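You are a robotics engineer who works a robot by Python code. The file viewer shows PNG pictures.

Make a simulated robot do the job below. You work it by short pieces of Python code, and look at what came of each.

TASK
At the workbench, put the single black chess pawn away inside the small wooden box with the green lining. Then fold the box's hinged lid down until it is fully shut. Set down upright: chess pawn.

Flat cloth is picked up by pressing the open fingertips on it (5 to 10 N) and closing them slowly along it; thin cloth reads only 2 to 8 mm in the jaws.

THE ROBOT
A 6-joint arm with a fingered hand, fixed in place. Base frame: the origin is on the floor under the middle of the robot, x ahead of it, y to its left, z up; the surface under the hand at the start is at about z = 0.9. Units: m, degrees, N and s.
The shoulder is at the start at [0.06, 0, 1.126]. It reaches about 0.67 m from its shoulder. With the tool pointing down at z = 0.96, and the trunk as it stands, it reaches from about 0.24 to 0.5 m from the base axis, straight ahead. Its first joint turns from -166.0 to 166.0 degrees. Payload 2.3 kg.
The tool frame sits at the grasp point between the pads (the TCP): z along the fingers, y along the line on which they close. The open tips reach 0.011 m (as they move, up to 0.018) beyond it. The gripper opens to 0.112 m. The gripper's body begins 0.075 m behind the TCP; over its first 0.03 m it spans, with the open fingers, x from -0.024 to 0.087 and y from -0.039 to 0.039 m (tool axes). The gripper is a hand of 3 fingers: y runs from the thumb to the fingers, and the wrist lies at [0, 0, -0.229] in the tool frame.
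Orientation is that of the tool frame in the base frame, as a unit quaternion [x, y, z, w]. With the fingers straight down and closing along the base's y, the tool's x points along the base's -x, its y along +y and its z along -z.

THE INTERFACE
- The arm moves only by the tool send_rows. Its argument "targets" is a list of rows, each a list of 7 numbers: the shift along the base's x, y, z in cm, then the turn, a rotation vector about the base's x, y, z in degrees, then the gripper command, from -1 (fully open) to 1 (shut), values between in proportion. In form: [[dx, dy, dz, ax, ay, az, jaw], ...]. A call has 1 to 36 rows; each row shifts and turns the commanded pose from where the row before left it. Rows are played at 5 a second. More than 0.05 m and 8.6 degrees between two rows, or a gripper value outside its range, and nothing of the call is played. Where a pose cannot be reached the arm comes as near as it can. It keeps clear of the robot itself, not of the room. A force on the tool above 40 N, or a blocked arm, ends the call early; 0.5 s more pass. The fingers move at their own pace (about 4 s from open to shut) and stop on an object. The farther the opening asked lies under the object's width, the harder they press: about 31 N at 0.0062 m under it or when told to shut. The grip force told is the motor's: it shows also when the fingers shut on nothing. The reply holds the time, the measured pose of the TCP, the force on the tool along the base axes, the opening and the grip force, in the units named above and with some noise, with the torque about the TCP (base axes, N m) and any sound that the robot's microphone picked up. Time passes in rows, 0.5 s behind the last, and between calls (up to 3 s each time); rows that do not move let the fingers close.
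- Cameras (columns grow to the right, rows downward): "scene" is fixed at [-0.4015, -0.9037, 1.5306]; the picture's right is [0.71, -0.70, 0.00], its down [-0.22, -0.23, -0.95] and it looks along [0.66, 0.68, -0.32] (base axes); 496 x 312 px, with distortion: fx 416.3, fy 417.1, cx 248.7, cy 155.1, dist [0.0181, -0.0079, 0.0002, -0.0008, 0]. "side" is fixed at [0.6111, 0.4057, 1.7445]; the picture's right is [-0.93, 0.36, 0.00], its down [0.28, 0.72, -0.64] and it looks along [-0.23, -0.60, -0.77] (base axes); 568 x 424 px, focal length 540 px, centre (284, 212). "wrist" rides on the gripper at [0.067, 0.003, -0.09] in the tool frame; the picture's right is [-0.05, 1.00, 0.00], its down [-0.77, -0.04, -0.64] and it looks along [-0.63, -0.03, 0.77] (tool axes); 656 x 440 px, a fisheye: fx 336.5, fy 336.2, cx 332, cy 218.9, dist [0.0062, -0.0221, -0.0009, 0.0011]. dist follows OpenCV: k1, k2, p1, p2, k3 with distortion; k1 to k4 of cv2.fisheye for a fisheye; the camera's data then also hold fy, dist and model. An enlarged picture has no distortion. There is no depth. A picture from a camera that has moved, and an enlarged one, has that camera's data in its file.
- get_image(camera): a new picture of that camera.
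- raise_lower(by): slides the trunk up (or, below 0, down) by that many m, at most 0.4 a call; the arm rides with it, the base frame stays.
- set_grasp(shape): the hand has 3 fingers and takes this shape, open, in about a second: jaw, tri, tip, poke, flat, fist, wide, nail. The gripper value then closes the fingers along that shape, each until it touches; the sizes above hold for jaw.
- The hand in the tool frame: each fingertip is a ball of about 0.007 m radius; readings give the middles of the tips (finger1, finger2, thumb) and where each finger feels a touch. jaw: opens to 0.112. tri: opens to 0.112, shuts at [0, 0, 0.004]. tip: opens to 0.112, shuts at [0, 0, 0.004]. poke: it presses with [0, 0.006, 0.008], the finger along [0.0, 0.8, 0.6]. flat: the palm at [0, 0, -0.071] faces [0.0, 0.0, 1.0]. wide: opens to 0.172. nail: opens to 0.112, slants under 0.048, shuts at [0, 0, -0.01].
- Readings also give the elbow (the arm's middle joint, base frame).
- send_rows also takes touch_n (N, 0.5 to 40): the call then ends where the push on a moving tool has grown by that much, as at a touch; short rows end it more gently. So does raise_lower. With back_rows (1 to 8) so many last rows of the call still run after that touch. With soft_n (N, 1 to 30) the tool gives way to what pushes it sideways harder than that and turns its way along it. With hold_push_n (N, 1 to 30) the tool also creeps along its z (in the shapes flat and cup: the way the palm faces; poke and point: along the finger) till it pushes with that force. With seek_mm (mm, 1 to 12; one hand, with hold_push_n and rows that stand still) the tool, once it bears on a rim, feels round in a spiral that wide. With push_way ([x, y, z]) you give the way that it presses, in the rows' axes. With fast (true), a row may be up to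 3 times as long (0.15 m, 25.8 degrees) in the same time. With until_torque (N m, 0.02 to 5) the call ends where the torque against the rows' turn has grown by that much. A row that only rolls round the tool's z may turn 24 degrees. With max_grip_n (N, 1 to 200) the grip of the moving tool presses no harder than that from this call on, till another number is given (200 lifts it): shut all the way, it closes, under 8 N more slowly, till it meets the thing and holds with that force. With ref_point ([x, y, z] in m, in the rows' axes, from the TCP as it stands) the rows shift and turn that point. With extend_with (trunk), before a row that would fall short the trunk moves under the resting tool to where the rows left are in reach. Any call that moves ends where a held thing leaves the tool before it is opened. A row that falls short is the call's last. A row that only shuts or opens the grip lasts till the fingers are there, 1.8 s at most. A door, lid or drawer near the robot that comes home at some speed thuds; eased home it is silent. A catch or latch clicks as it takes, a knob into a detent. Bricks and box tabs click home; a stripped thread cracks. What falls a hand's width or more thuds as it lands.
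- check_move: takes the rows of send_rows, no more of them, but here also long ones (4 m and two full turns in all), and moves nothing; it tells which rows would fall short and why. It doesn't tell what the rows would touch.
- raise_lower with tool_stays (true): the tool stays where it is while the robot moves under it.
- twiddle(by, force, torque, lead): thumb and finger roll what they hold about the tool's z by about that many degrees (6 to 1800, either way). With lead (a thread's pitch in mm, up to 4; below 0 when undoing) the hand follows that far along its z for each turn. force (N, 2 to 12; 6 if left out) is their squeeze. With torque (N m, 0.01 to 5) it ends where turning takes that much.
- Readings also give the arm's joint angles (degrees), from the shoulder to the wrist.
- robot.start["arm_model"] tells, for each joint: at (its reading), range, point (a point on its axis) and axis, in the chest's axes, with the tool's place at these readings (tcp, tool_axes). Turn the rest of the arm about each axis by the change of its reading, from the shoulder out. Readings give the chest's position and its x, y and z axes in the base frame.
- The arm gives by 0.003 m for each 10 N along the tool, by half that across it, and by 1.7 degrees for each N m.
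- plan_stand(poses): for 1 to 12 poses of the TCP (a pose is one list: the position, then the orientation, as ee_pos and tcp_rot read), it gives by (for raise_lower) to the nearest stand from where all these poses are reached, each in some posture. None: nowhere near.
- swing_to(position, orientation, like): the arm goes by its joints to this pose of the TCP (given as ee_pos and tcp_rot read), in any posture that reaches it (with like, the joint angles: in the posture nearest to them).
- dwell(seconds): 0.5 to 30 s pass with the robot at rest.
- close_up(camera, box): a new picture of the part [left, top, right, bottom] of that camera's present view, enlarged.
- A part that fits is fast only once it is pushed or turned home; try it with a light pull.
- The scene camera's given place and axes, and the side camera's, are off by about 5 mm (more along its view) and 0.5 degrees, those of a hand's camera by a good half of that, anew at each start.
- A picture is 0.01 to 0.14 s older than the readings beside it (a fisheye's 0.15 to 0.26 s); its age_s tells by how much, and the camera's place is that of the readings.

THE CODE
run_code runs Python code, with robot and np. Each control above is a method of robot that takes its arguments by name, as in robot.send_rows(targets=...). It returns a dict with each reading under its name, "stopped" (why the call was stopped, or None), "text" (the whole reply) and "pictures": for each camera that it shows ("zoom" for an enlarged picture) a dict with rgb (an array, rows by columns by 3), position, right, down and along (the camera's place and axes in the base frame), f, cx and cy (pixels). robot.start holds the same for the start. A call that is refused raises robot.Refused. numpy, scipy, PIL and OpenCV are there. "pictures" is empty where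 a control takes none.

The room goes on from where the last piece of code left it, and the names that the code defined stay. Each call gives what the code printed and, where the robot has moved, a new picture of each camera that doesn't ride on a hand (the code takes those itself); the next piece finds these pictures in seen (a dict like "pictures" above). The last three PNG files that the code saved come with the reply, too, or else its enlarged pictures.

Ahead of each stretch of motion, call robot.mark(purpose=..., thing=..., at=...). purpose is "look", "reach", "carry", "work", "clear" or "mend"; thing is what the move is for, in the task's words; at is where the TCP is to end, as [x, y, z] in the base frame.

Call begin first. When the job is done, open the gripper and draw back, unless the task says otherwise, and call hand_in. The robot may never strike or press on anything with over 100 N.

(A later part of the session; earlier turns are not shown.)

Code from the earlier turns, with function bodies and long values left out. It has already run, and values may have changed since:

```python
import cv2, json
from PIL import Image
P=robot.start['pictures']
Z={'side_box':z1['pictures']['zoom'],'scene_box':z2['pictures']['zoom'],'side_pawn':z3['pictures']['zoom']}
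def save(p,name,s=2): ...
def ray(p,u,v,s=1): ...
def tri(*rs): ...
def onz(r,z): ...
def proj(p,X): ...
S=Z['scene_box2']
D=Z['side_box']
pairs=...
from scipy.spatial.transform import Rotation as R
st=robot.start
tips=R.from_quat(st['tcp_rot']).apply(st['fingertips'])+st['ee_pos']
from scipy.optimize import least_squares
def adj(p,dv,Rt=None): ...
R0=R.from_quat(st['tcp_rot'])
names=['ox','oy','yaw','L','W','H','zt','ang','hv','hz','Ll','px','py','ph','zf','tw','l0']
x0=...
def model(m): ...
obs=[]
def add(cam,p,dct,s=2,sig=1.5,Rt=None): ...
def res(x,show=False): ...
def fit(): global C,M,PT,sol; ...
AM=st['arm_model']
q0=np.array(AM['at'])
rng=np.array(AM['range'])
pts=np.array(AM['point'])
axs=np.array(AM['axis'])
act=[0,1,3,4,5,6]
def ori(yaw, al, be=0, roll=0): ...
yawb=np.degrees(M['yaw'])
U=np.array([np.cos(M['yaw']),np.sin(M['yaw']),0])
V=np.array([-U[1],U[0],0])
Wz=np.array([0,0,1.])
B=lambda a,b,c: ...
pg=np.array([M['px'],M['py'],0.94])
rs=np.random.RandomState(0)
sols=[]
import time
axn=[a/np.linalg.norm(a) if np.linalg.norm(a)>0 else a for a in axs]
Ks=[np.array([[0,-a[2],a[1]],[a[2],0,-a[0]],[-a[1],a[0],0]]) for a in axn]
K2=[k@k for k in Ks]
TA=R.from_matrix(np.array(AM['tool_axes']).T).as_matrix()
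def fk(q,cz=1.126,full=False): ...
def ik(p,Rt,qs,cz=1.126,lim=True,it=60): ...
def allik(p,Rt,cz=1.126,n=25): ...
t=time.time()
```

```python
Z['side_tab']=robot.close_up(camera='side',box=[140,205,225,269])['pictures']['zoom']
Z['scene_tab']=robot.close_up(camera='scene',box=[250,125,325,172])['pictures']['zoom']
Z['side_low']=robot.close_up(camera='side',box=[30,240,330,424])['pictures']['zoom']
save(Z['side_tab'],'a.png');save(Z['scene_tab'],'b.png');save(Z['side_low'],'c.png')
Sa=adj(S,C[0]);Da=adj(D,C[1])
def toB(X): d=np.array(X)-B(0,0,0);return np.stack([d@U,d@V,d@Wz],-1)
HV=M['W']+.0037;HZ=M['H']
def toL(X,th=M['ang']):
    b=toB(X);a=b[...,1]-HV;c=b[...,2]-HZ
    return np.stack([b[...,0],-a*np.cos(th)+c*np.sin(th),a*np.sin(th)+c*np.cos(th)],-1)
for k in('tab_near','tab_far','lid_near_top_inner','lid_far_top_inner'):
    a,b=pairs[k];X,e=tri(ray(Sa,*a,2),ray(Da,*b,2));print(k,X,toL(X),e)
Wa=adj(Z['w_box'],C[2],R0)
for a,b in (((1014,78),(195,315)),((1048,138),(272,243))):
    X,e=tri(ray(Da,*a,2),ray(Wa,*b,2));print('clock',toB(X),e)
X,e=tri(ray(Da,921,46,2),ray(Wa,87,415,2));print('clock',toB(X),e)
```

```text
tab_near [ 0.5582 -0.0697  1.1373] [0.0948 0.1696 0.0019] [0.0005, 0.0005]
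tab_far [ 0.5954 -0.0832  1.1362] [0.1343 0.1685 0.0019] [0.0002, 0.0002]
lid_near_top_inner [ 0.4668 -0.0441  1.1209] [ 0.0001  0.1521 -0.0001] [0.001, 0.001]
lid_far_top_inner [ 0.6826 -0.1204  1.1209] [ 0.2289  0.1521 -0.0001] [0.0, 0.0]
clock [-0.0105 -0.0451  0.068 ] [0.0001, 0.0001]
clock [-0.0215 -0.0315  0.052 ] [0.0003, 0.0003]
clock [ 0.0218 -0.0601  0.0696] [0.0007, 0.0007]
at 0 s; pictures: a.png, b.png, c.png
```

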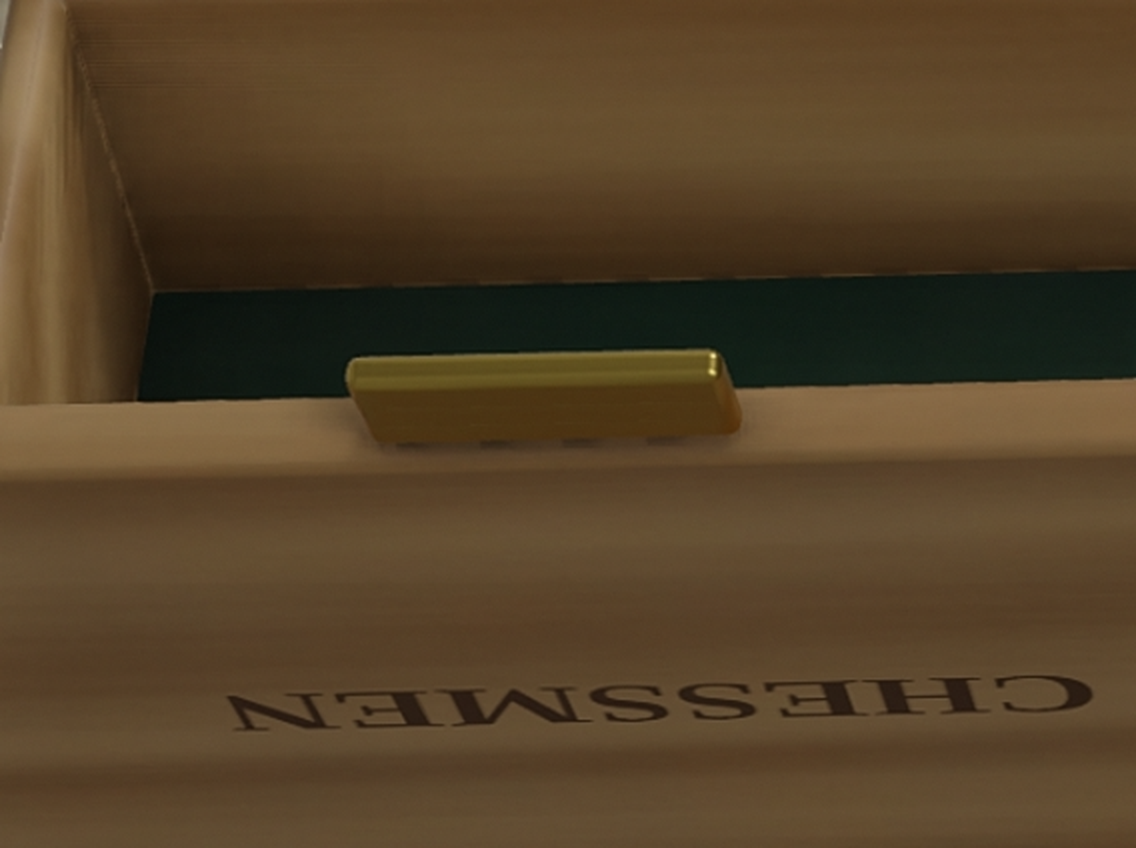

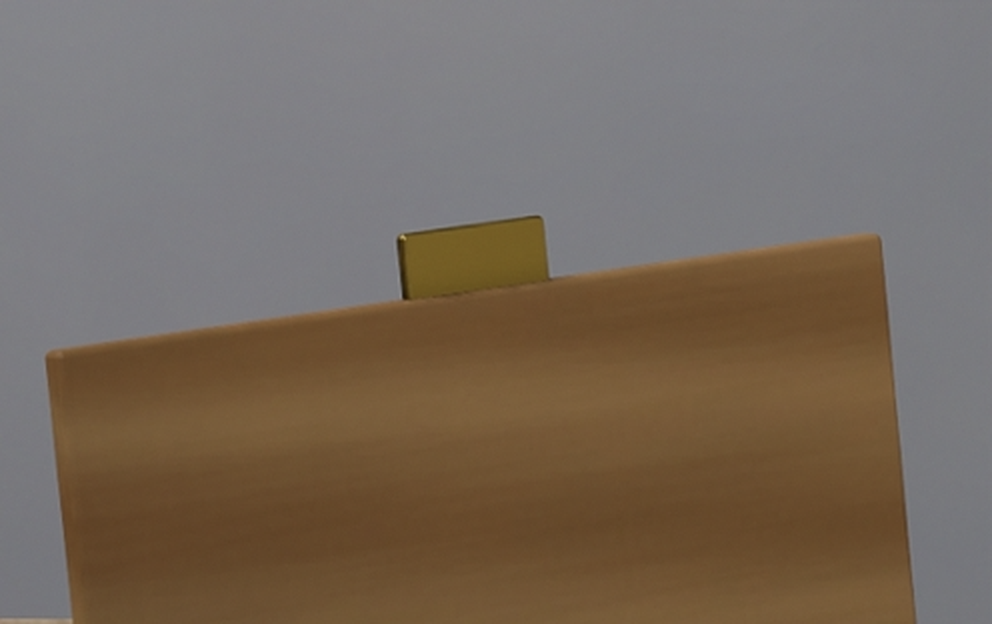

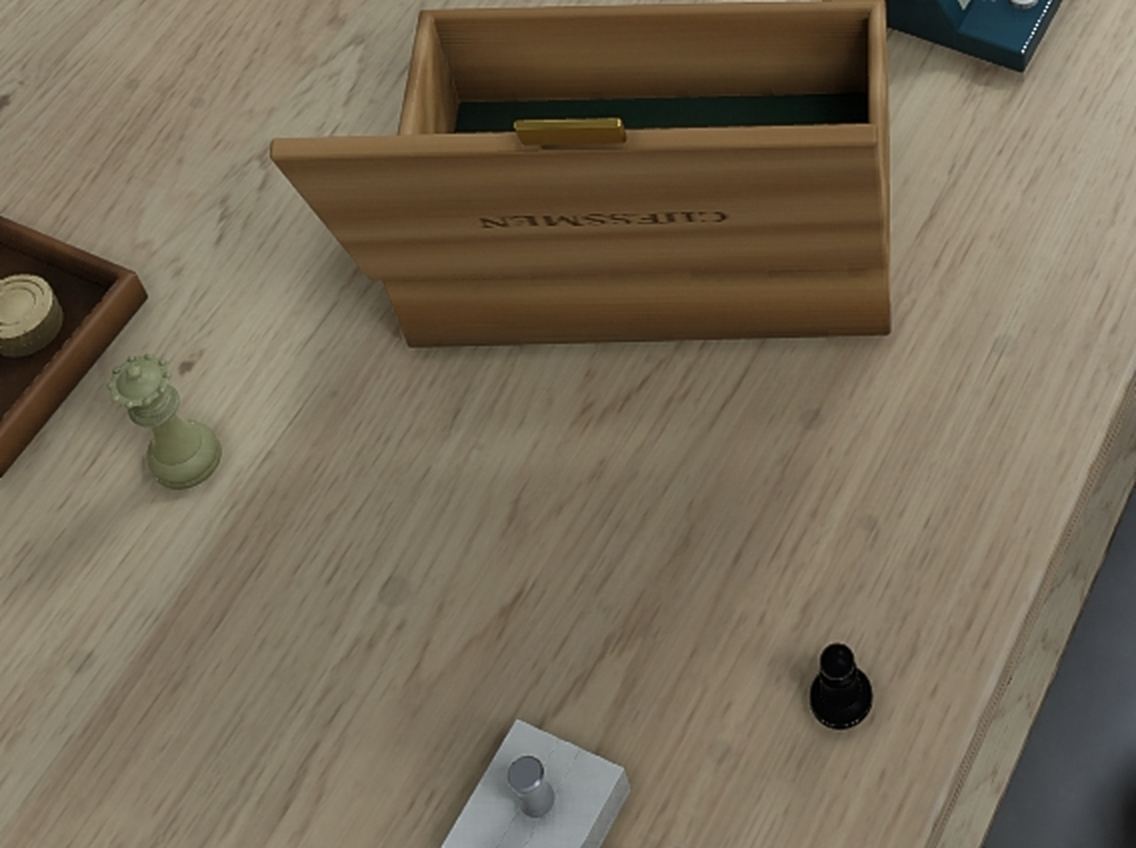

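```python
def Lp(u,r,n,th):
    th=np.radians(th);return B(u,HV-r*np.cos(th)+n*np.sin(th),HZ+r*np.sin(th)+n*np.cos(th))
qg,e=ik(pg,ori(9,12,0,180),[-9,65,0,40,-22,75,70]);print(qg,e)
q=qg
for al in (20,25,30):
  print('al',al);q=qg
  q,e=ik(Lp(.1145,.195,0,104.5),ori(yawb,al,0,180),q);print(' above',q.round(0),round(e,4))
  for th in (104.5,90,70,50,30,15,0):
    be=50*(104.5-th)/104.5
    q,e=ik(Lp(.1145,.16,0.004,th),ori(yawb,al,be,180),q);print(' ',th,q.round(0),round(e,4))
def sdbox(p,lo,hi):
    lo=np.array(lo);hi=np.array(hi);d=np.abs(p-(lo+hi)/2)-(hi-lo)/2
    return np.linalg.norm(np.maximum(d,0),axis=-1)+np.minimum(d.max(-1),0)
def handpts(w,pawn=False):
    s=[];h=w/2+.007
    for x,sg in((.01,1),(-.01,1),(0,-1)):
        s+=[(x,sg*h,.004,.007),(x,sg*(h+.003),-.015,.011),(x,sg*max(h+.005,.03),-.037,.012),(x,sg*.03,-.06,.012)]
    for z in(-.095,-.13,-.17,-.22): s.append((0,0,z,.042))
    s.append((.067,0,-.09,.028))
    if pawn:s.append((0,0,.035,.017))
    return np.array(s)
def clear(p,Rt,w,pawn=False,th=104.5):
    h=handpts(w,pawn);X=Rt.apply(h[:,:3])+p
    dl=sdbox(toL(X,np.radians(th)),[0,0,0],[.229,.152,.008]);dt=sdbox(toL(X,np.radians(th)),[.0945,.15,.002],[.1345,.17,.006])
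    b=toB(X);Lx,Wx,Hx=M['L'],M['W'],M['H']
    dw=np.min([sdbox(b,[0,0,0],[.008,Wx,Hx]),sdbox(b,[Lx-.008,0,0],[Lx,Wx,Hx]),sdbox(b,[0,0,0],[Lx,.008,Hx]),sdbox(b,[0,Wx-.008,0],[Lx,Wx,Hx])],0)
    dc=sdbox(b,[-.15,-.22,0],[.03,-.01,.072])
    return np.array([(d-h[:,3]).min() for d in(dl,dt,dw,dc)])
def jaw(w): return float(np.clip(1-2*w/.112,-1,1))
cmd=dict(p=np.array(st['ee_pos']),R=R0)
def mkrows(path):
    rows=[];p=cmd['p'];r=cmd['R']
    for pp,rr,j in path:
        rows.append([*(100*(pp-p)),*np.degrees((rr*r.inv()).as_rotvec()),j]);p,r=pp,rr
    return [[float(a) for a in r] for r in rows]
Rg=ori(9,12,0,180)
ppre=pg+np.array([0,0,.002])-0.05*Rg.apply([0,0,1])
qpre,e=ik(ppre,Rg,qg);qs,e2=ik(cmd['p'],R0,q0);print(qpre,e,qs,e2)
for s in np.linspace(0,1,11):
    p,Ro=fk(qs+(qpre-qs)*s);print(round(s,1),p,Ro[:,2],clear(p,R.from_matrix(Ro),.06))
```

```text
[ -9.3881  64.8516   0.      41.858  -20.1261  72.0491  70.4496] 3.0715076824401963e-07
al 20
 above [  6.  49.   0.  23. -32.  97.  75.] 0.0502
  104.5 [  6.  53.   0.  23. -31.  96.  76.] 0.0397
  90 [ 15.  52.   0.  23. -23.  97.  69.] 0.0348
  70 [ 27.  54.   0.  23. -11.  98.  59.] 0.0312
  50 [37. 59.  0. 23. -0. 99. 49.] 0.0321
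  30 [45. 67.  0. 23. 10. 99. 41.] 0.0372
  15 [49. 73.  0. 23. 16. 99. 36.] 0.0429
  0 [51. 80.  0. 23. 23. 98. 31.] 0.0496
al 25
 above [  5.  49.   0.  24. -32.  94.  77.] 0.0384
  104.5 [  6.  52.   0.  24. -31.  92.  77.] 0.0273
  90 [ 15.  51.   0.  24. -22.  93.  70.] 0.0216
  70 [27. 48.  0. 34. -6. 86. 61.] 0.0148
  50 [ 37.  69.   0.   2.  -4. 108.  50.] 0.0172
  30 [ 45.  77.   0.   2.   7. 106.  44.] 0.0231
  15 [ 49.  84.   0.   2.  14. 105.  40.] 0.0295
  0 [ 52.  91.   0.   2.  21. 103.  36.] 0.0368
al 30
 above [  5.  48.   0.  25. -32.  90.  79.] 0.0258
  104.5 [  5.  52.   0.  25. -32.  87.  79.] 0.0125
  90 [ 14.  46.   0.  35. -19.  80.  74.] 0.0034
  70 [27. 53.  0. 24. -7. 89. 61.] 0.0
  50 [38. 61.  0. 19.  5. 92. 51.] 0.0004
  30 [ 46.  77.   0.   2.  11. 102.  45.] 0.008
  15 [ 50.  84.   0.   2.  18. 101.  41.] 0.0159
  0 [52. 92.  0.  2. 25. 99. 37.] 0.0245
[ -9.402   56.513    0.      44.8601 -22.4196  78.6565  68.1546] 3.5874397096758776e-07 [ 69.948    9.3188   0.      57.0587 -61.865  150.104  138.162 ] 5.2278708696308034e-08
0.0 [ 0.1466 -0.2338  1.2301] [ 0. -0. -1.] [0.3544 0.4227 0.3471 0.2578]
0.1 [ 0.183  -0.2433  1.2126] [-0.0282 -0.0085 -0.9996] [0.3337 0.4004 0.3115 0.2307]
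0.2 [ 0.2251 -0.2465  1.1935] [-0.0432 -0.0276 -0.9987] [0.3081 0.3595 0.2633 0.2097]
0.3 [ 0.2717 -0.2413  1.1725] [-0.0428 -0.0512 -0.9978] [0.2661 0.308  0.2148 0.1886]
0.4 [ 0.3206 -0.2263  1.15  ] [-0.0272 -0.0733 -0.9969] [0.2096 0.2453 0.1714 0.166 ]
0.5 [ 0.3695 -0.2005  1.1259] [ 0.0016 -0.0884 -0.9961] [0.1488 0.1796 0.1411 0.1424]
0.6 [ 0.4156 -0.1635  1.1006] [ 0.0404 -0.0923 -0.9949] [0.0838 0.1136 0.1161 0.1235]
0.7 [ 0.4564 -0.116   1.0741] [ 0.0846 -0.0825 -0.993 ] [0.0141 0.0626 0.0889 0.1274]
0.8 [ 0.4892 -0.059   1.0469] [ 0.1297 -0.0578 -0.9899] [-0.0211 -0.002   0.0607  0.1645]
0.9 [0.5119 0.0056 1.019 ] [ 0.1712 -0.0189 -0.9851] [0.0089 0.038  0.0697 0.2173]
1.0 [0.5229 0.0755 0.9909] [ 0.2054  0.0325 -0.9781] [0.0694 0.1101 0.1243 0.2793]
at 0 s; pictures: none, as the robot has not moved
```

```python
from math import comb
def bez(Ps,s):
    n=len(Ps)-1;return sum(comb(n,i)*s**i*(1-s)**(n-i)*np.array(p,float) for i,p in enumerate(Ps))
def ease(s,a=0.2,b=0.25):
    s=float(np.clip(s,0,1));vm=1/(1-a/2-b/2)
    if s<a:return vm*s*s/(2*a)
    if s>1-b:return 1-vm*(1-s)**2/(2*b)
    return vm*(s-a/2)
def audit(path,q,pawn=False,th=None,step=2,cz=1.126):
    rows=np.array(mkrows(path));print('max step',np.linalg.norm(rows[:,:3],axis=1).max(),np.linalg.norm(rows[:,3:6],axis=1).max(),len(rows))
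    for i,(p,r,j) in enumerate(path):
        q,e=ik(p,r,q,cz)
        if i%step==0 or i==len(path)-1: print(i,p,q.round(0),round(e,4),clear(p,r,(1-j)*.056,pawn,104.5 if th is None else th[i]).round(3))
    return q
pg=np.array([M['px'],M['py'],0.9415])-0.002*Rg.apply([0,1,0])
ppre=pg-0.045*Rg.apply([0,0,1])
N=30;path1=[]
for i in range(1,N+1):
    s=ease(i/N)
    path1.append((bez([cmd['p'],(.27,-.17,1.22),(.44,.09,1.19),ppre],s),ori(-180+189*s,0,0,180),jaw(.112+(.042-.112)*s)))
    p,r,j=path1[-1]
    tilt=R.from_rotvec(-np.radians(12*s)*np.array([-np.sin(np.radians(9)),np.cos(np.radians(9)),0]))
    path1[-1]=(p,tilt*r,j)
print((path1[-1][1]*Rg.inv()).magnitude())
audit(path1,qs)
print(robot.check_move(targets=mkrows(path1+[(pg,Rg,jaw(.042))]))['text'])
```

```text
0.0
max step 2.7012785461796778 8.145373387625009 30
0 [ 0.1479 -0.2331  1.23  ] [ 70.   9.   0.  57. -62. 150. 138.] 0.0 [0.343 0.415 0.35  0.255]
2 [ 0.1587 -0.227   1.2291] [ 67.   8.   0.  59. -60. 148. 137.] 0.0 [0.337 0.409 0.345 0.251]
4 [ 0.1808 -0.2123  1.2268] [ 62.   7.   0.  62. -57. 145. 134.] 0.0 [0.322 0.396 0.319 0.245]
6 [ 0.2138 -0.1858  1.2223] [ 52.   4.   0.  66. -52. 139. 132.] 0.0 [0.298 0.356 0.286 0.24 ]
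8 [ 0.2492 -0.1533  1.2156] [ 41.   3.   0.  70. -47. 133. 132.] 0.0 [0.24  0.296 0.261 0.234]
10 [ 0.2851 -0.1173  1.2063] [ 30.   3.   0.  72. -42. 126. 131.] 0.0 [0.179 0.239 0.244 0.234]
12 [ 0.3211 -0.0799  1.1937] [ 19.   6.   0.  73. -38. 119. 130.] 0.0 [0.123 0.191 0.227 0.229]
14 [ 0.3566 -0.0426  1.1773] [ 10.  10.   0.  72. -35. 112. 126.] 0.0 [0.08  0.158 0.209 0.232]
16 [ 0.3912 -0.0074  1.1565] [  2.  16.   0.  69. -32. 106. 121.] 0.0 [0.065 0.144 0.198 0.24 ]
18 [0.4242 0.024  1.1306] [ -3.  24.   0.  65. -30. 100. 113.] 0.0 [0.066 0.113 0.167 0.253]
20 [0.4553 0.0497 1.0991] [ -7.  32.   0.  60. -28.  94. 103.] 0.0 [0.046 0.087 0.147 0.269]
22 [0.4836 0.068  1.0618] [ -9.  41.   0.  54. -26.  88.  91.] 0.0 [0.056 0.089 0.14  0.281]
24 [0.5043 0.0763 1.0269] [-10.  49.   0.  50. -24.  83.  81.] 0.0 [0.07  0.106 0.136 0.286]
26 [0.517 0.078 1.001] [-10.  54.   0.  47. -23.  80.  73.] 0.0 [0.071 0.114 0.134 0.288]
28 [0.5229 0.0777 0.9873] [-10.  57.   0.  45. -22.  78.  69.] 0.0 [0.072 0.113 0.133 0.288]
29 [0.5236 0.0776 0.9855] [-10.  57.   0.  45. -22.  78.  69.] 0.0 [0.072 0.112 0.133 0.288]
every row is in reach
fingertips at the last pose, as now bent (base frame): [[0.553, 0.019, 0.939], [0.534, 0.015, 0.935], [0.524, 0.14, 0.938]]
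at 0 s; pictures: scene, side
```

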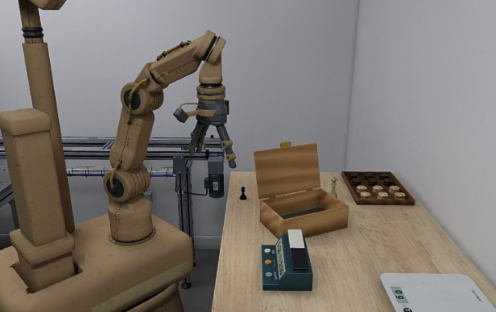

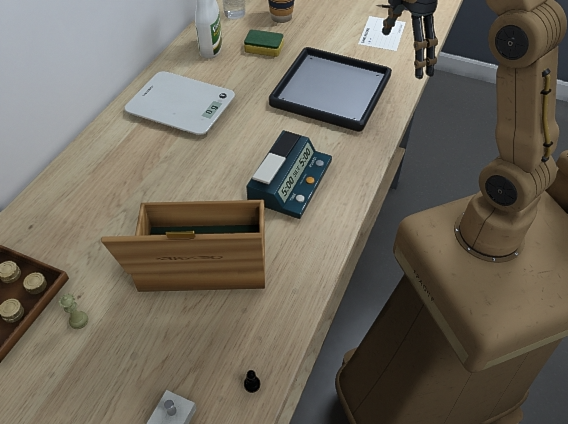

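```python
def go(path,**kw):
    global last
    last=robot.send_rows(targets=mkrows(path),**kw)
    if last['stopped']:
        cmd['p']=np.array(last['ee_pos']);cmd['R']=R.from_quat(last['tcp_rot'])
    else:
        cmd['p']=path[-1][0];cmd['R']=path[-1][1]
    print(last['text']);print('err',np.array(last['ee_pos'])-path[-1][0],np.degrees((R.from_quat(last['tcp_rot'])*path[-1][1].inv()).as_rotvec()))
    return last
def tipsw(r): return R.from_quat(r['tcp_rot']).apply(r['fingertips'])+r['ee_pos']
def zoom(cam,X,hw,name=None,marks=None,s=2):
    ci={'scene':0,'side':1,'wrist':2}[cam];Rt=R.from_quat(last['tcp_rot']) if ci==2 else None
    p=robot.get_image(camera=cam)['pictures'][cam] if ci==2 else P[cam]
    u,v=proj(adj(p,C[ci],Rt),X)[0];Hh,Ww=p['rgb'].shape[:2];hh=hw*Hh/Ww
    u=np.clip(u,hw,Ww-hw);v=np.clip(v,hh,Hh-hh)
    z=robot.close_up(camera=cam,box=[int(u-hw),int(v-hh),int(u+hw),int(v+hh)])['pictures']['zoom']
    za=adj(z,C[ci],Rt)
    im=cv2.resize(np.asarray(z['rgb']).astype(np.uint8),None,fx=s,fy=s,interpolation=cv2.INTER_CUBIC)
    if marks is not None:
        uv=(proj(za,np.array(marks))+.5)*s-.5;print(cam,uv.round(0).tolist())
        for a,b in uv: cv2.drawMarker(im,(int(round(a)),int(round(b))),(255,0,0),cv2.MARKER_CROSS,10,1)
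    if name: Image.fromarray(im).save(name)
    return z
robot.mark(purpose='reach',thing='black chess pawn',at=pg.tolist())
r1=go(path1)
mk=[PT['head'],PT['base'],*tipsw(r1)]
mid=PT['head']+[0,0,.015]
zw=zoom('wrist',mid,150,'a.png',mk);zs=zoom('scene',mid,42,'b.png',mk);zd=zoom('side',mid,48,'c.png',mk)
```

```text
time: 7.0
ee_pos: [0.5232, 0.0762, 0.9858]
tcp_rot: [0.992, 0.077, 0.103, -0.007]
ft_force: [-0.4, 0.2, 0.3]
wrist_torque: [-0.03, -0.02, 0.04]
opening: 0.0428
gripper_force: 0.0
shape: jaw
fingertips: [[0.0099, 0.0276, 0.0033], [-0.0107, 0.0285, 0.0041], [-0.0005, -0.0292, 0.004]]
joint angles: [-9.3, 57.6, 0.0, 43.9, -22.3, 78.5, 68.2]
elbow: [0.2681, 0.0337, 1.2228]
joints allow a turn about the tool's z of: [100.0, -240.0]
trunk travel left (down, up): [-0.481, 0.109]
chest position: [-0.0013, 0.0014, 1.126]
chest axes: [[1.0, 0.0, 0.0], [0.0, 1.0, -0.0014], [0.0, 0.0014, 1.0]]
err [-0.0004 -0.0014  0.0003] [-0.1354  0.1337 -0.135 ]
wrist [[663.0, 672.0], [667.0, 601.0], [958.0, 783.0], [946.0, 956.0], [351.0, 897.0]]
scene [[507.0, 367.0], [508.0, 490.0], [580.0, 252.0], [542.0, 289.0], [408.0, 228.0]]
side [[581.0, 480.0], [594.0, 600.0], [463.0, 168.0], [600.0, 107.0], [747.0, 511.0]]
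at 7 s; pictures: scene, side, a.png, b.png, c.png
```

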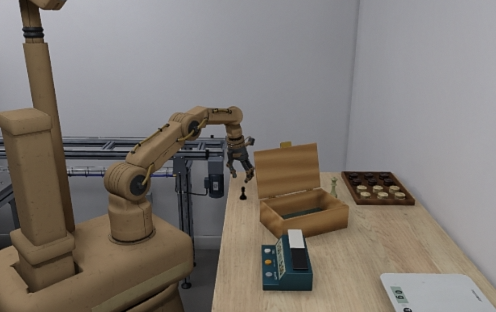

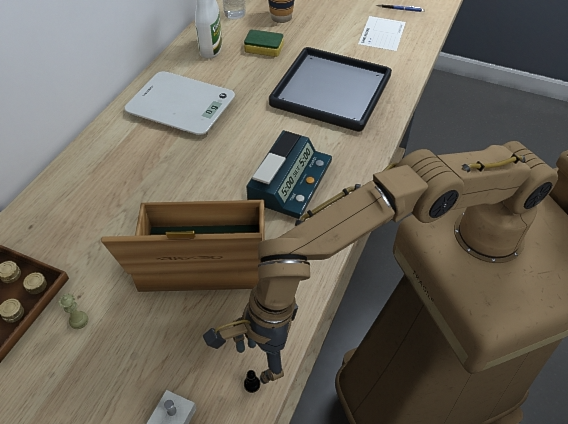

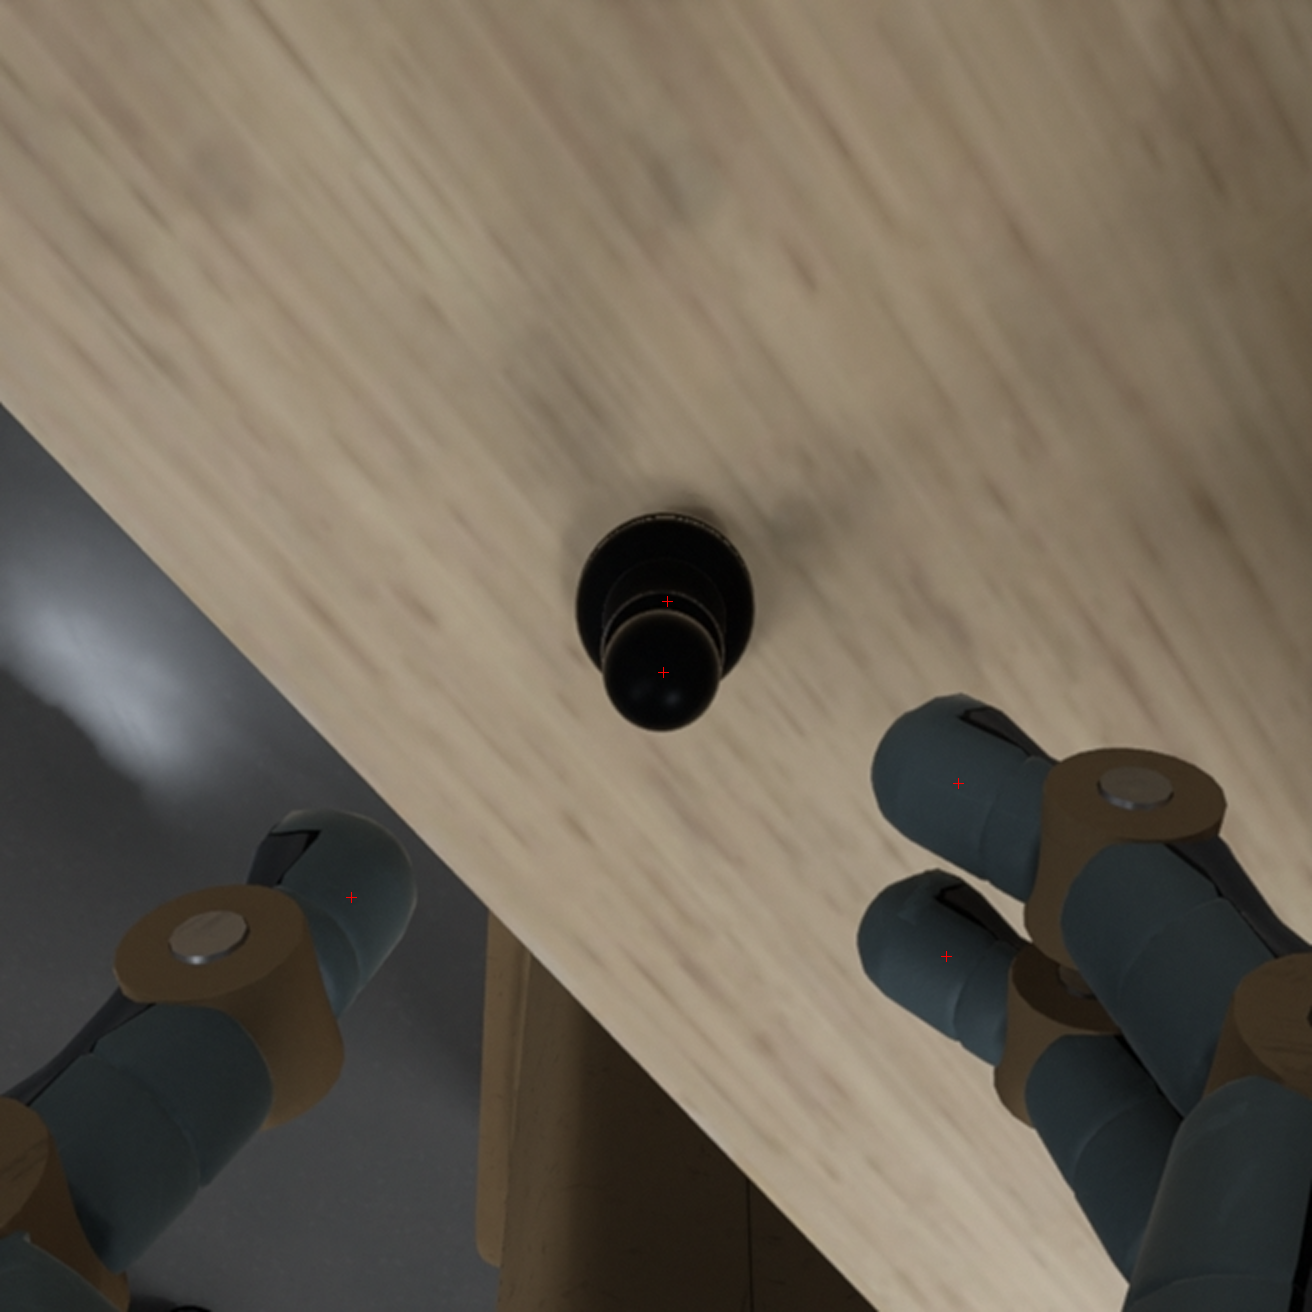

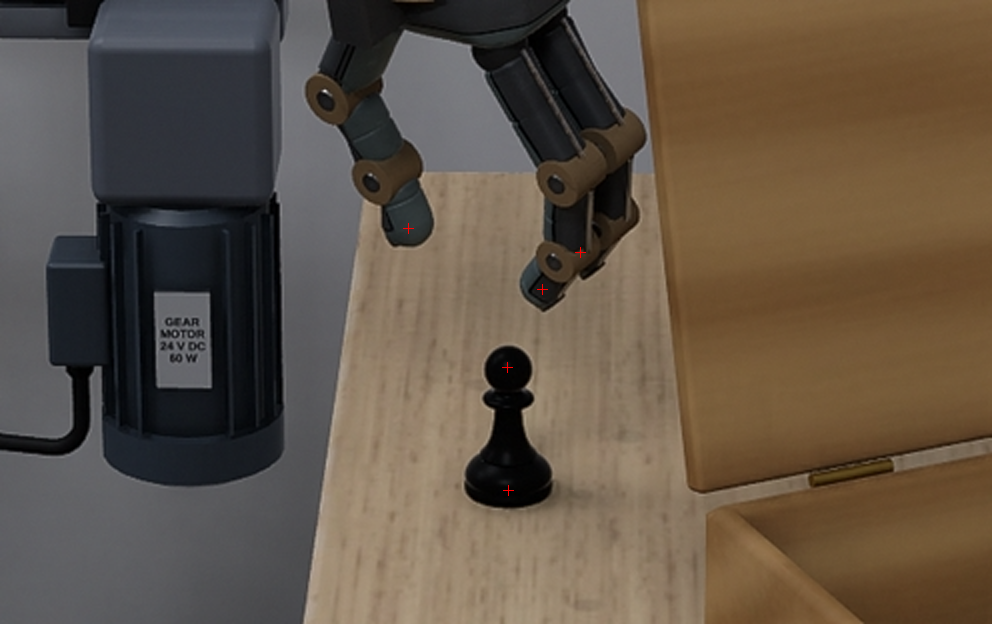

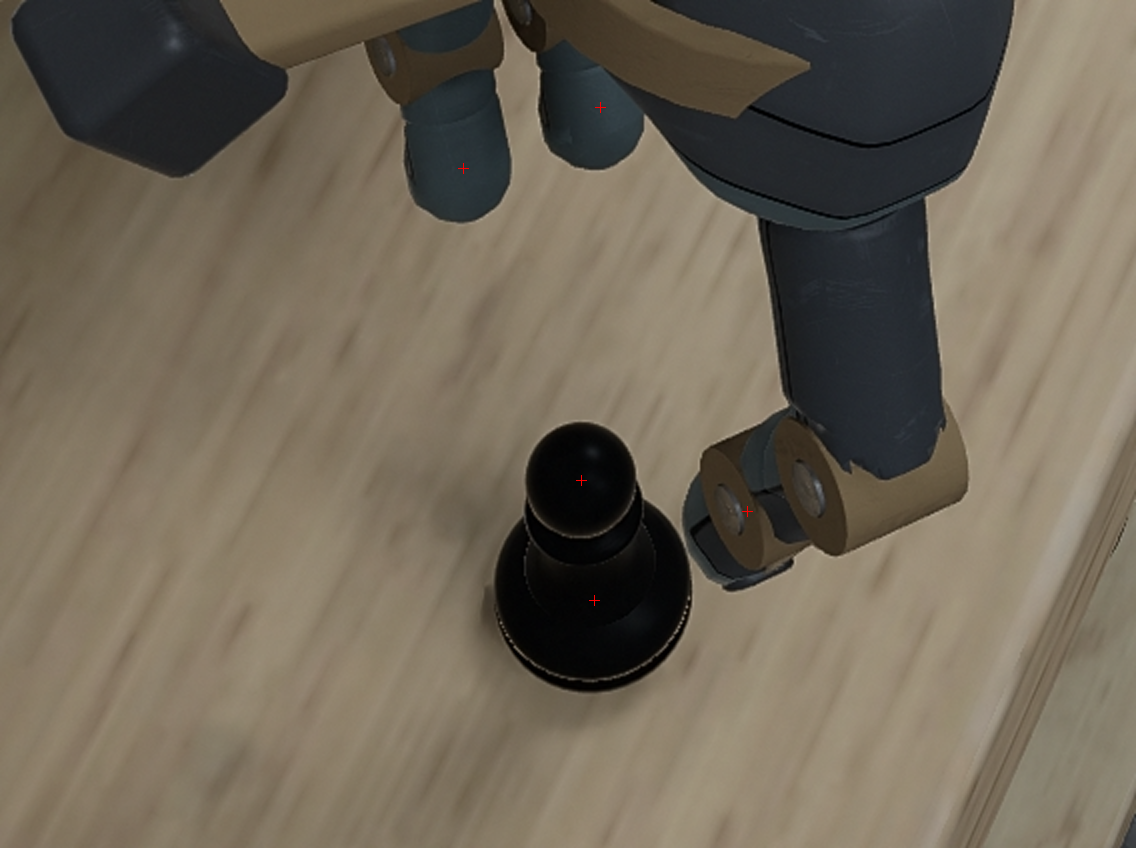

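```python
pg=np.array([M['px'],M['py'],0.9423])-0.002*Rg.apply([0,1,0])+[0.0003,0.0005,0]
robot.mark(purpose='reach',thing='black chess pawn',at=pg.tolist())
p0=cmd['p'].copy();N=6
path=[(p0+(pg-p0)*ease(i/N,.25,.45),Rg,jaw(.042-.014*i/N)) for i in range(1,N+1)]+[(pg,Rg,1.0)]*2
r2=go(path,max_grip_n=6)
mk=[PT['head'],PT['base'],*tipsw(r2)];print(tipsw(r2))
mid=PT['head']+[0,0,-.005]
zw=zoom('wrist',mid,130,'a.png',mk);zs=zoom('scene',mid,42,'b.png',mk);zd=zoom('side',mid,48,'c.png',mk)
```

```text
time: 10.1
ee_pos: [0.5329, 0.0774, 0.9428]
tcp_rot: [0.992, 0.077, 0.103, -0.008]
ft_force: [-0.9, 0.3, 1.0]
mean force: [0.17, -0.41, 0.29]
wrist_torque: [0.0, 0.01, -0.04]
opening: 0.0045
gripper_force: 6.5
shape: jaw
fingertips: [[0.0099, 0.0083, 0.005], [-0.0095, 0.009, 0.0048], [-0.0004, -0.0098, 0.0023]]
touch: [[0.0056, 0.0054, 0.003], [-0.0062, 0.0072, 0.0072], [0.0003, -0.0042, 0.002]]
joint angles: [-9.2, 65.0, 0.0, 40.8, -20.5, 73.2, 70.1]
elbow: [0.2788, 0.0338, 1.1923]
joints allow a turn about the tool's z of: [100.0, -240.0]
trunk travel left (down, up): [-0.481, 0.109]
chest position: [-0.0013, 0.0014, 1.126]
chest axes: [[1.0, 0.0, 0.0], [0.0, 1.0, -0.0013], [0.0, 0.0013, 1.0]]
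err [-0.0002 -0.0022  0.0005] [-0.0219  0.1427 -0.123 ]
[[0.5448 0.0709 0.9399]
 [0.5261 0.0672 0.9362]
 [0.5315 0.0871 0.9405]]
wrist [[663.0, 700.0], [671.0, 525.0], [767.0, 556.0], [779.0, 768.0], [528.0, 705.0]]
scene [[507.0, 303.0], [508.0, 426.0], [550.0, 301.0], [513.0, 334.0], [480.0, 296.0]]
side [[569.0, 415.0], [582.0, 536.0], [469.0, 406.0], [597.0, 344.0], [606.0, 482.0]]
at 10 s; pictures: scene, side, a.png, b.png, c.png
```

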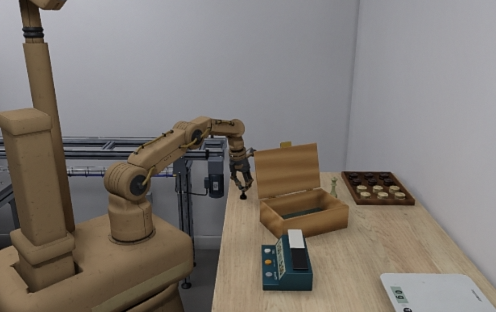

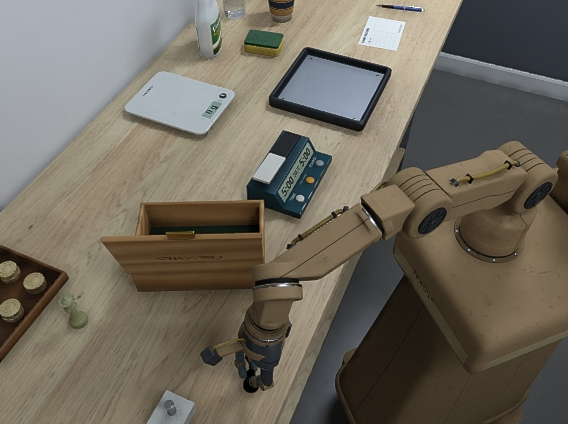

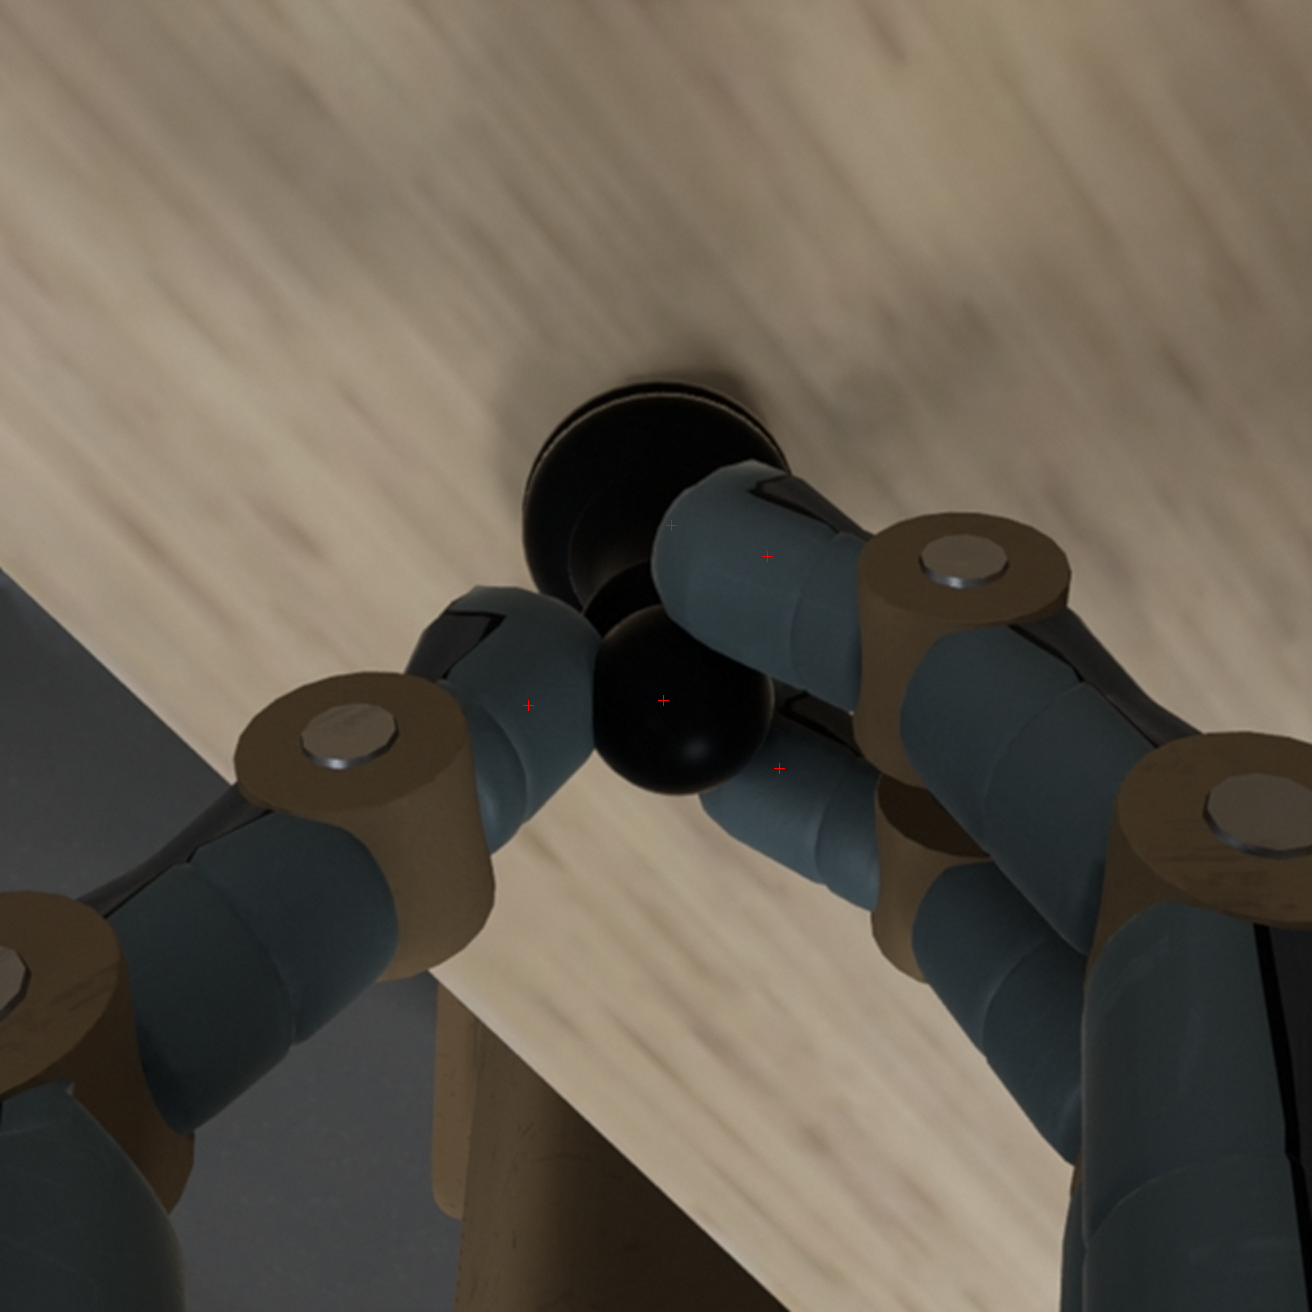

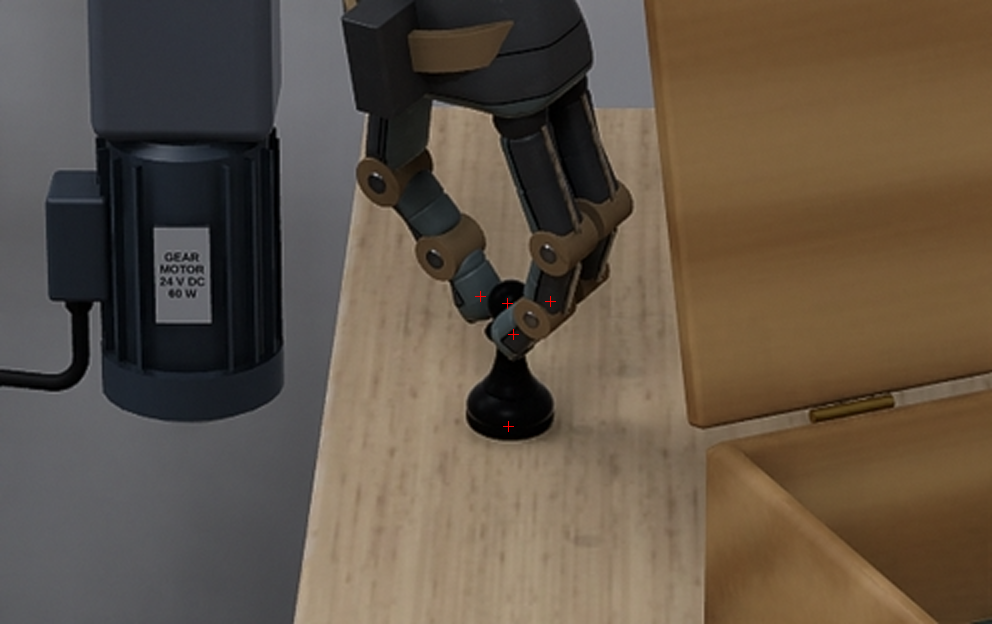

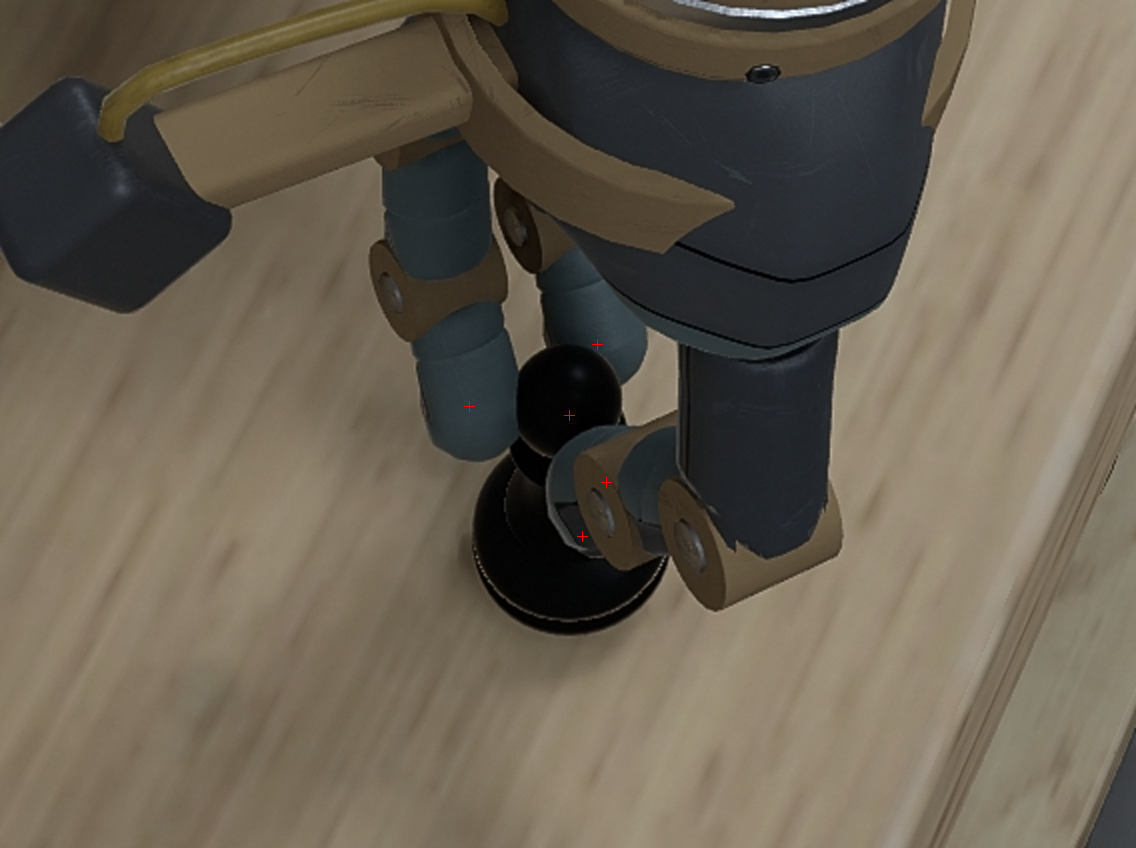

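```python
print(toB(cmd['p']))
Rb=ori(yawb,12,0,180)
pover=B(.070,.070,.112)
p0=cmd['p'].copy()
ctrl=[p0,p0+[0,0,.11],B(-.15,.30,.19),B(-.12,.10,.20),B(.06,.06,.20),pover]
def arclen(ctrl,N,a=.2,b=.25):
    ss=np.linspace(0,1,400);X=np.array([bez(ctrl,s) for s in ss]);d=np.r_[0,np.cumsum(np.linalg.norm(np.diff(X,axis=0),axis=1))]
    return [float(np.interp(ease(i/N,a,b)*d[-1],d,ss)) for i in range(1,N+1)]
path2=[]
for s in arclen(ctrl,22,.3,.25):
    k=s*s*(3-2*s)
    path2.append((bez(ctrl,s),ori(9+(yawb-9)*k,12,0,180),1.0))
pplace=B(.075,.070,.0078+.042)
audit(path2+[(pplace,Rb,1.)],np.array(last['joint angles']),pawn=True,step=1)
print(robot.check_move(targets=mkrows(path2+[(pplace-[0,0,.005],Rb,1.)]))['text'])
```

```text
[0.0214 0.329  0.0418]
max step 6.240064102234852 2.708860736635398 23
0 [0.5331 0.0796 0.9446] [-10.  65.   0.  41. -21.  73.  70.] 0.0 [0.073 0.113 0.134 0.291]
1 [0.5327 0.0797 0.9513] [-10.  64.   0.  41. -21.  75.  70.] 0.0 [0.073 0.112 0.134 0.292]
2 [0.5308 0.0799 0.9624] [-10.  62.   0.  41. -22.  76.  70.] 0.0 [0.073 0.112 0.135 0.293]
3 [0.5258 0.0802 0.9774] [-10.  59.   0.  44. -22.  77.  70.] 0.0 [0.075 0.115 0.137 0.293]
4 [0.516  0.0801 0.9951] [-10.  54.   0.  50. -22.  77.  71.] 0.0 [0.073 0.117 0.139 0.292]
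5 [0.5004 0.0783 1.0142] [-11.  47.   0.  58. -22.  75.  73.] 0.0 [0.072 0.123 0.142 0.29 ]
6 [0.4793 0.0728 1.0332] [-11.  38.   0.  68. -22.  73.  75.] 0.0 [0.066 0.119 0.144 0.284]
7 [0.4568 0.0621 1.0494] [-10.  31.   0.  77. -21.  71.  77.] 0.0 [0.059 0.115 0.135 0.273]
8 [0.4358 0.0457 1.0626] [ -8.  24.   0.  84. -21.  71.  78.] 0.0 [0.051 0.111 0.124 0.259]
9 [0.4186 0.0238 1.0729] [ -5.  18.   0.  90. -21.  71.  77.] 0.0 [0.046 0.107 0.111 0.241]
10 [ 0.4072 -0.0026  1.0801] [ -0.  15.   0.  93. -21.  71.  75.] 0.0 [0.044 0.101 0.098 0.216]
11 [ 0.4024 -0.0316  1.0845] [  5.  14.   0.  93. -20.  72.  72.] 0.0 [0.04  0.096 0.085 0.19 ]
12 [ 0.4043 -0.0612  1.086 ] [ 10.  15.   0.  91. -20.  73.  69.] 0.0 [0.032 0.091 0.074 0.166]
13 [ 0.4119 -0.0899  1.085 ] [ 15.  19.   0.  86. -20.  75.  66.] 0.0 [0.033 0.088 0.066 0.143]
14 [ 0.4242 -0.1166  1.0811] [ 18.  24.   0.  79. -21.  77.  64.] 0.0 [0.044 0.087 0.057 0.123]
15 [ 0.4403 -0.1406  1.0741] [ 21.  31.   0.  69. -22.  80.  62.] 0.0 [0.053 0.089 0.05  0.104]
16 [ 0.4585 -0.1604  1.0631] [ 22.  39.   0.  58. -23.  84.  61.] 0.0 [0.063 0.094 0.046 0.088]
17 [ 0.4741 -0.173   1.0495] [ 23.  47.   0.  48. -24.  87.  60.] 0.0 [0.066 0.096 0.047 0.079]
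18 [ 0.4848 -0.1791  1.0352] [ 23.  52.   0.  41. -25.  89.  60.] 0.0 [0.064 0.092 0.05  0.076]
19 [ 0.4902 -0.1809  1.023 ] [ 23.  55.   0.  39. -25.  88.  60.] 0.0 [0.061 0.089 0.046 0.075]
20 [ 0.4923 -0.181   1.0152] [ 23.  56.   0.  39. -24.  86.  61.] 0.0 [0.058 0.088 0.045 0.076]
21 [ 0.4927 -0.1808  1.0125] [ 23.  56.   0.  39. -24.  86.  61.] 0.0 [0.057 0.088 0.045 0.076]
22 [ 0.4974 -0.1825  0.9503] [ 23.  61.   0.  47. -19.  71.  67.] 0.0 [0.042 0.091 0.022 0.046]
every row is in reach
fingertips at the last pose, as now bent (base frame): [[0.505, -0.195, 0.943], [0.486, -0.19, 0.939], [0.501, -0.174, 0.943]]
at 10 s; pictures: scene, side
```

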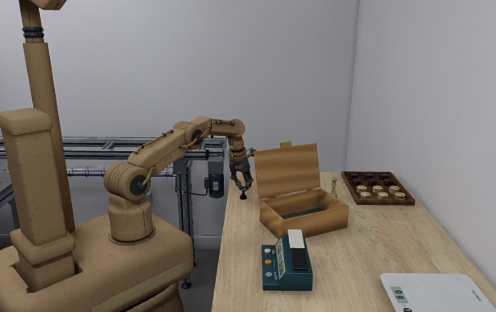

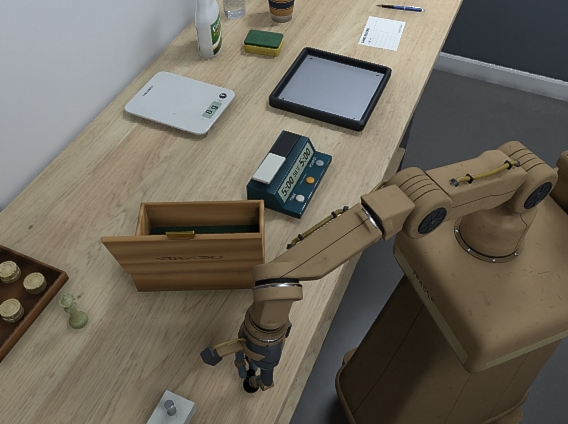

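```python
robot.mark(purpose='carry',thing='black chess pawn',at=pplace.tolist())
r3=go(path2)
Rt2=R.from_quat(r2['tcp_rot']);loc=Rt2.inv().apply(np.array([PT['head'],PT['base']])-r2['ee_pos'])
now=R.from_quat(r3['tcp_rot']).apply(loc)+r3['ee_pos']
mk=[*now]
mid=now[0]+[0,0,-.01]
zw=zoom('wrist',mid,130,'a.png',mk);zs=zoom('scene',mid,42,'b.png',mk);zd=zoom('side',mid,48,'c.png',mk)
```

```text
time: 15.0
ee_pos: [0.4914, -0.182, 1.0126]
tcp_rot: [0.981, -0.167, 0.101, 0.018]
ft_force: [-0.2, 1.1, -0.5]
wrist_torque: [0.01, 0.03, 0.0]
opening: 0.0029
gripper_force: 4.4
shape: jaw
fingertips: [[0.0099, 0.0083, 0.005], [-0.0095, 0.009, 0.0048], [-0.0002, -0.0096, 0.0043]]
touch: [[0.0053, 0.0059, 0.0029], [-0.006, 0.0066, 0.0051], [-0.0005, -0.0043, 0.0027]]
joint angles: [23.2, 58.3, 0.0, 35.5, -25.3, 88.7, 59.9]
elbow: [0.2539, -0.0822, 1.2211]
joints allow a turn about the tool's z of: [110.0, -230.0]
trunk travel left (down, up): [-0.481, 0.109]
chest position: [0.0007, 0.001, 1.1256]
chest axes: [[1.0, 0.0, 0.0001], [0.0, 1.0, -0.0006], [-0.0001, 0.0006, 1.0]]
err [-0.0013 -0.0012  0.0001] [-0.0097  0.2452  0.1135]
wrist [[661.0, 729.0], [671.0, 554.0]]
scene [[503.0, 287.0], [497.0, 431.0]]
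side [[572.0, 387.0], [595.0, 554.0]]
at 15 s; pictures: scene, side, a.png, b.png, c.png
```

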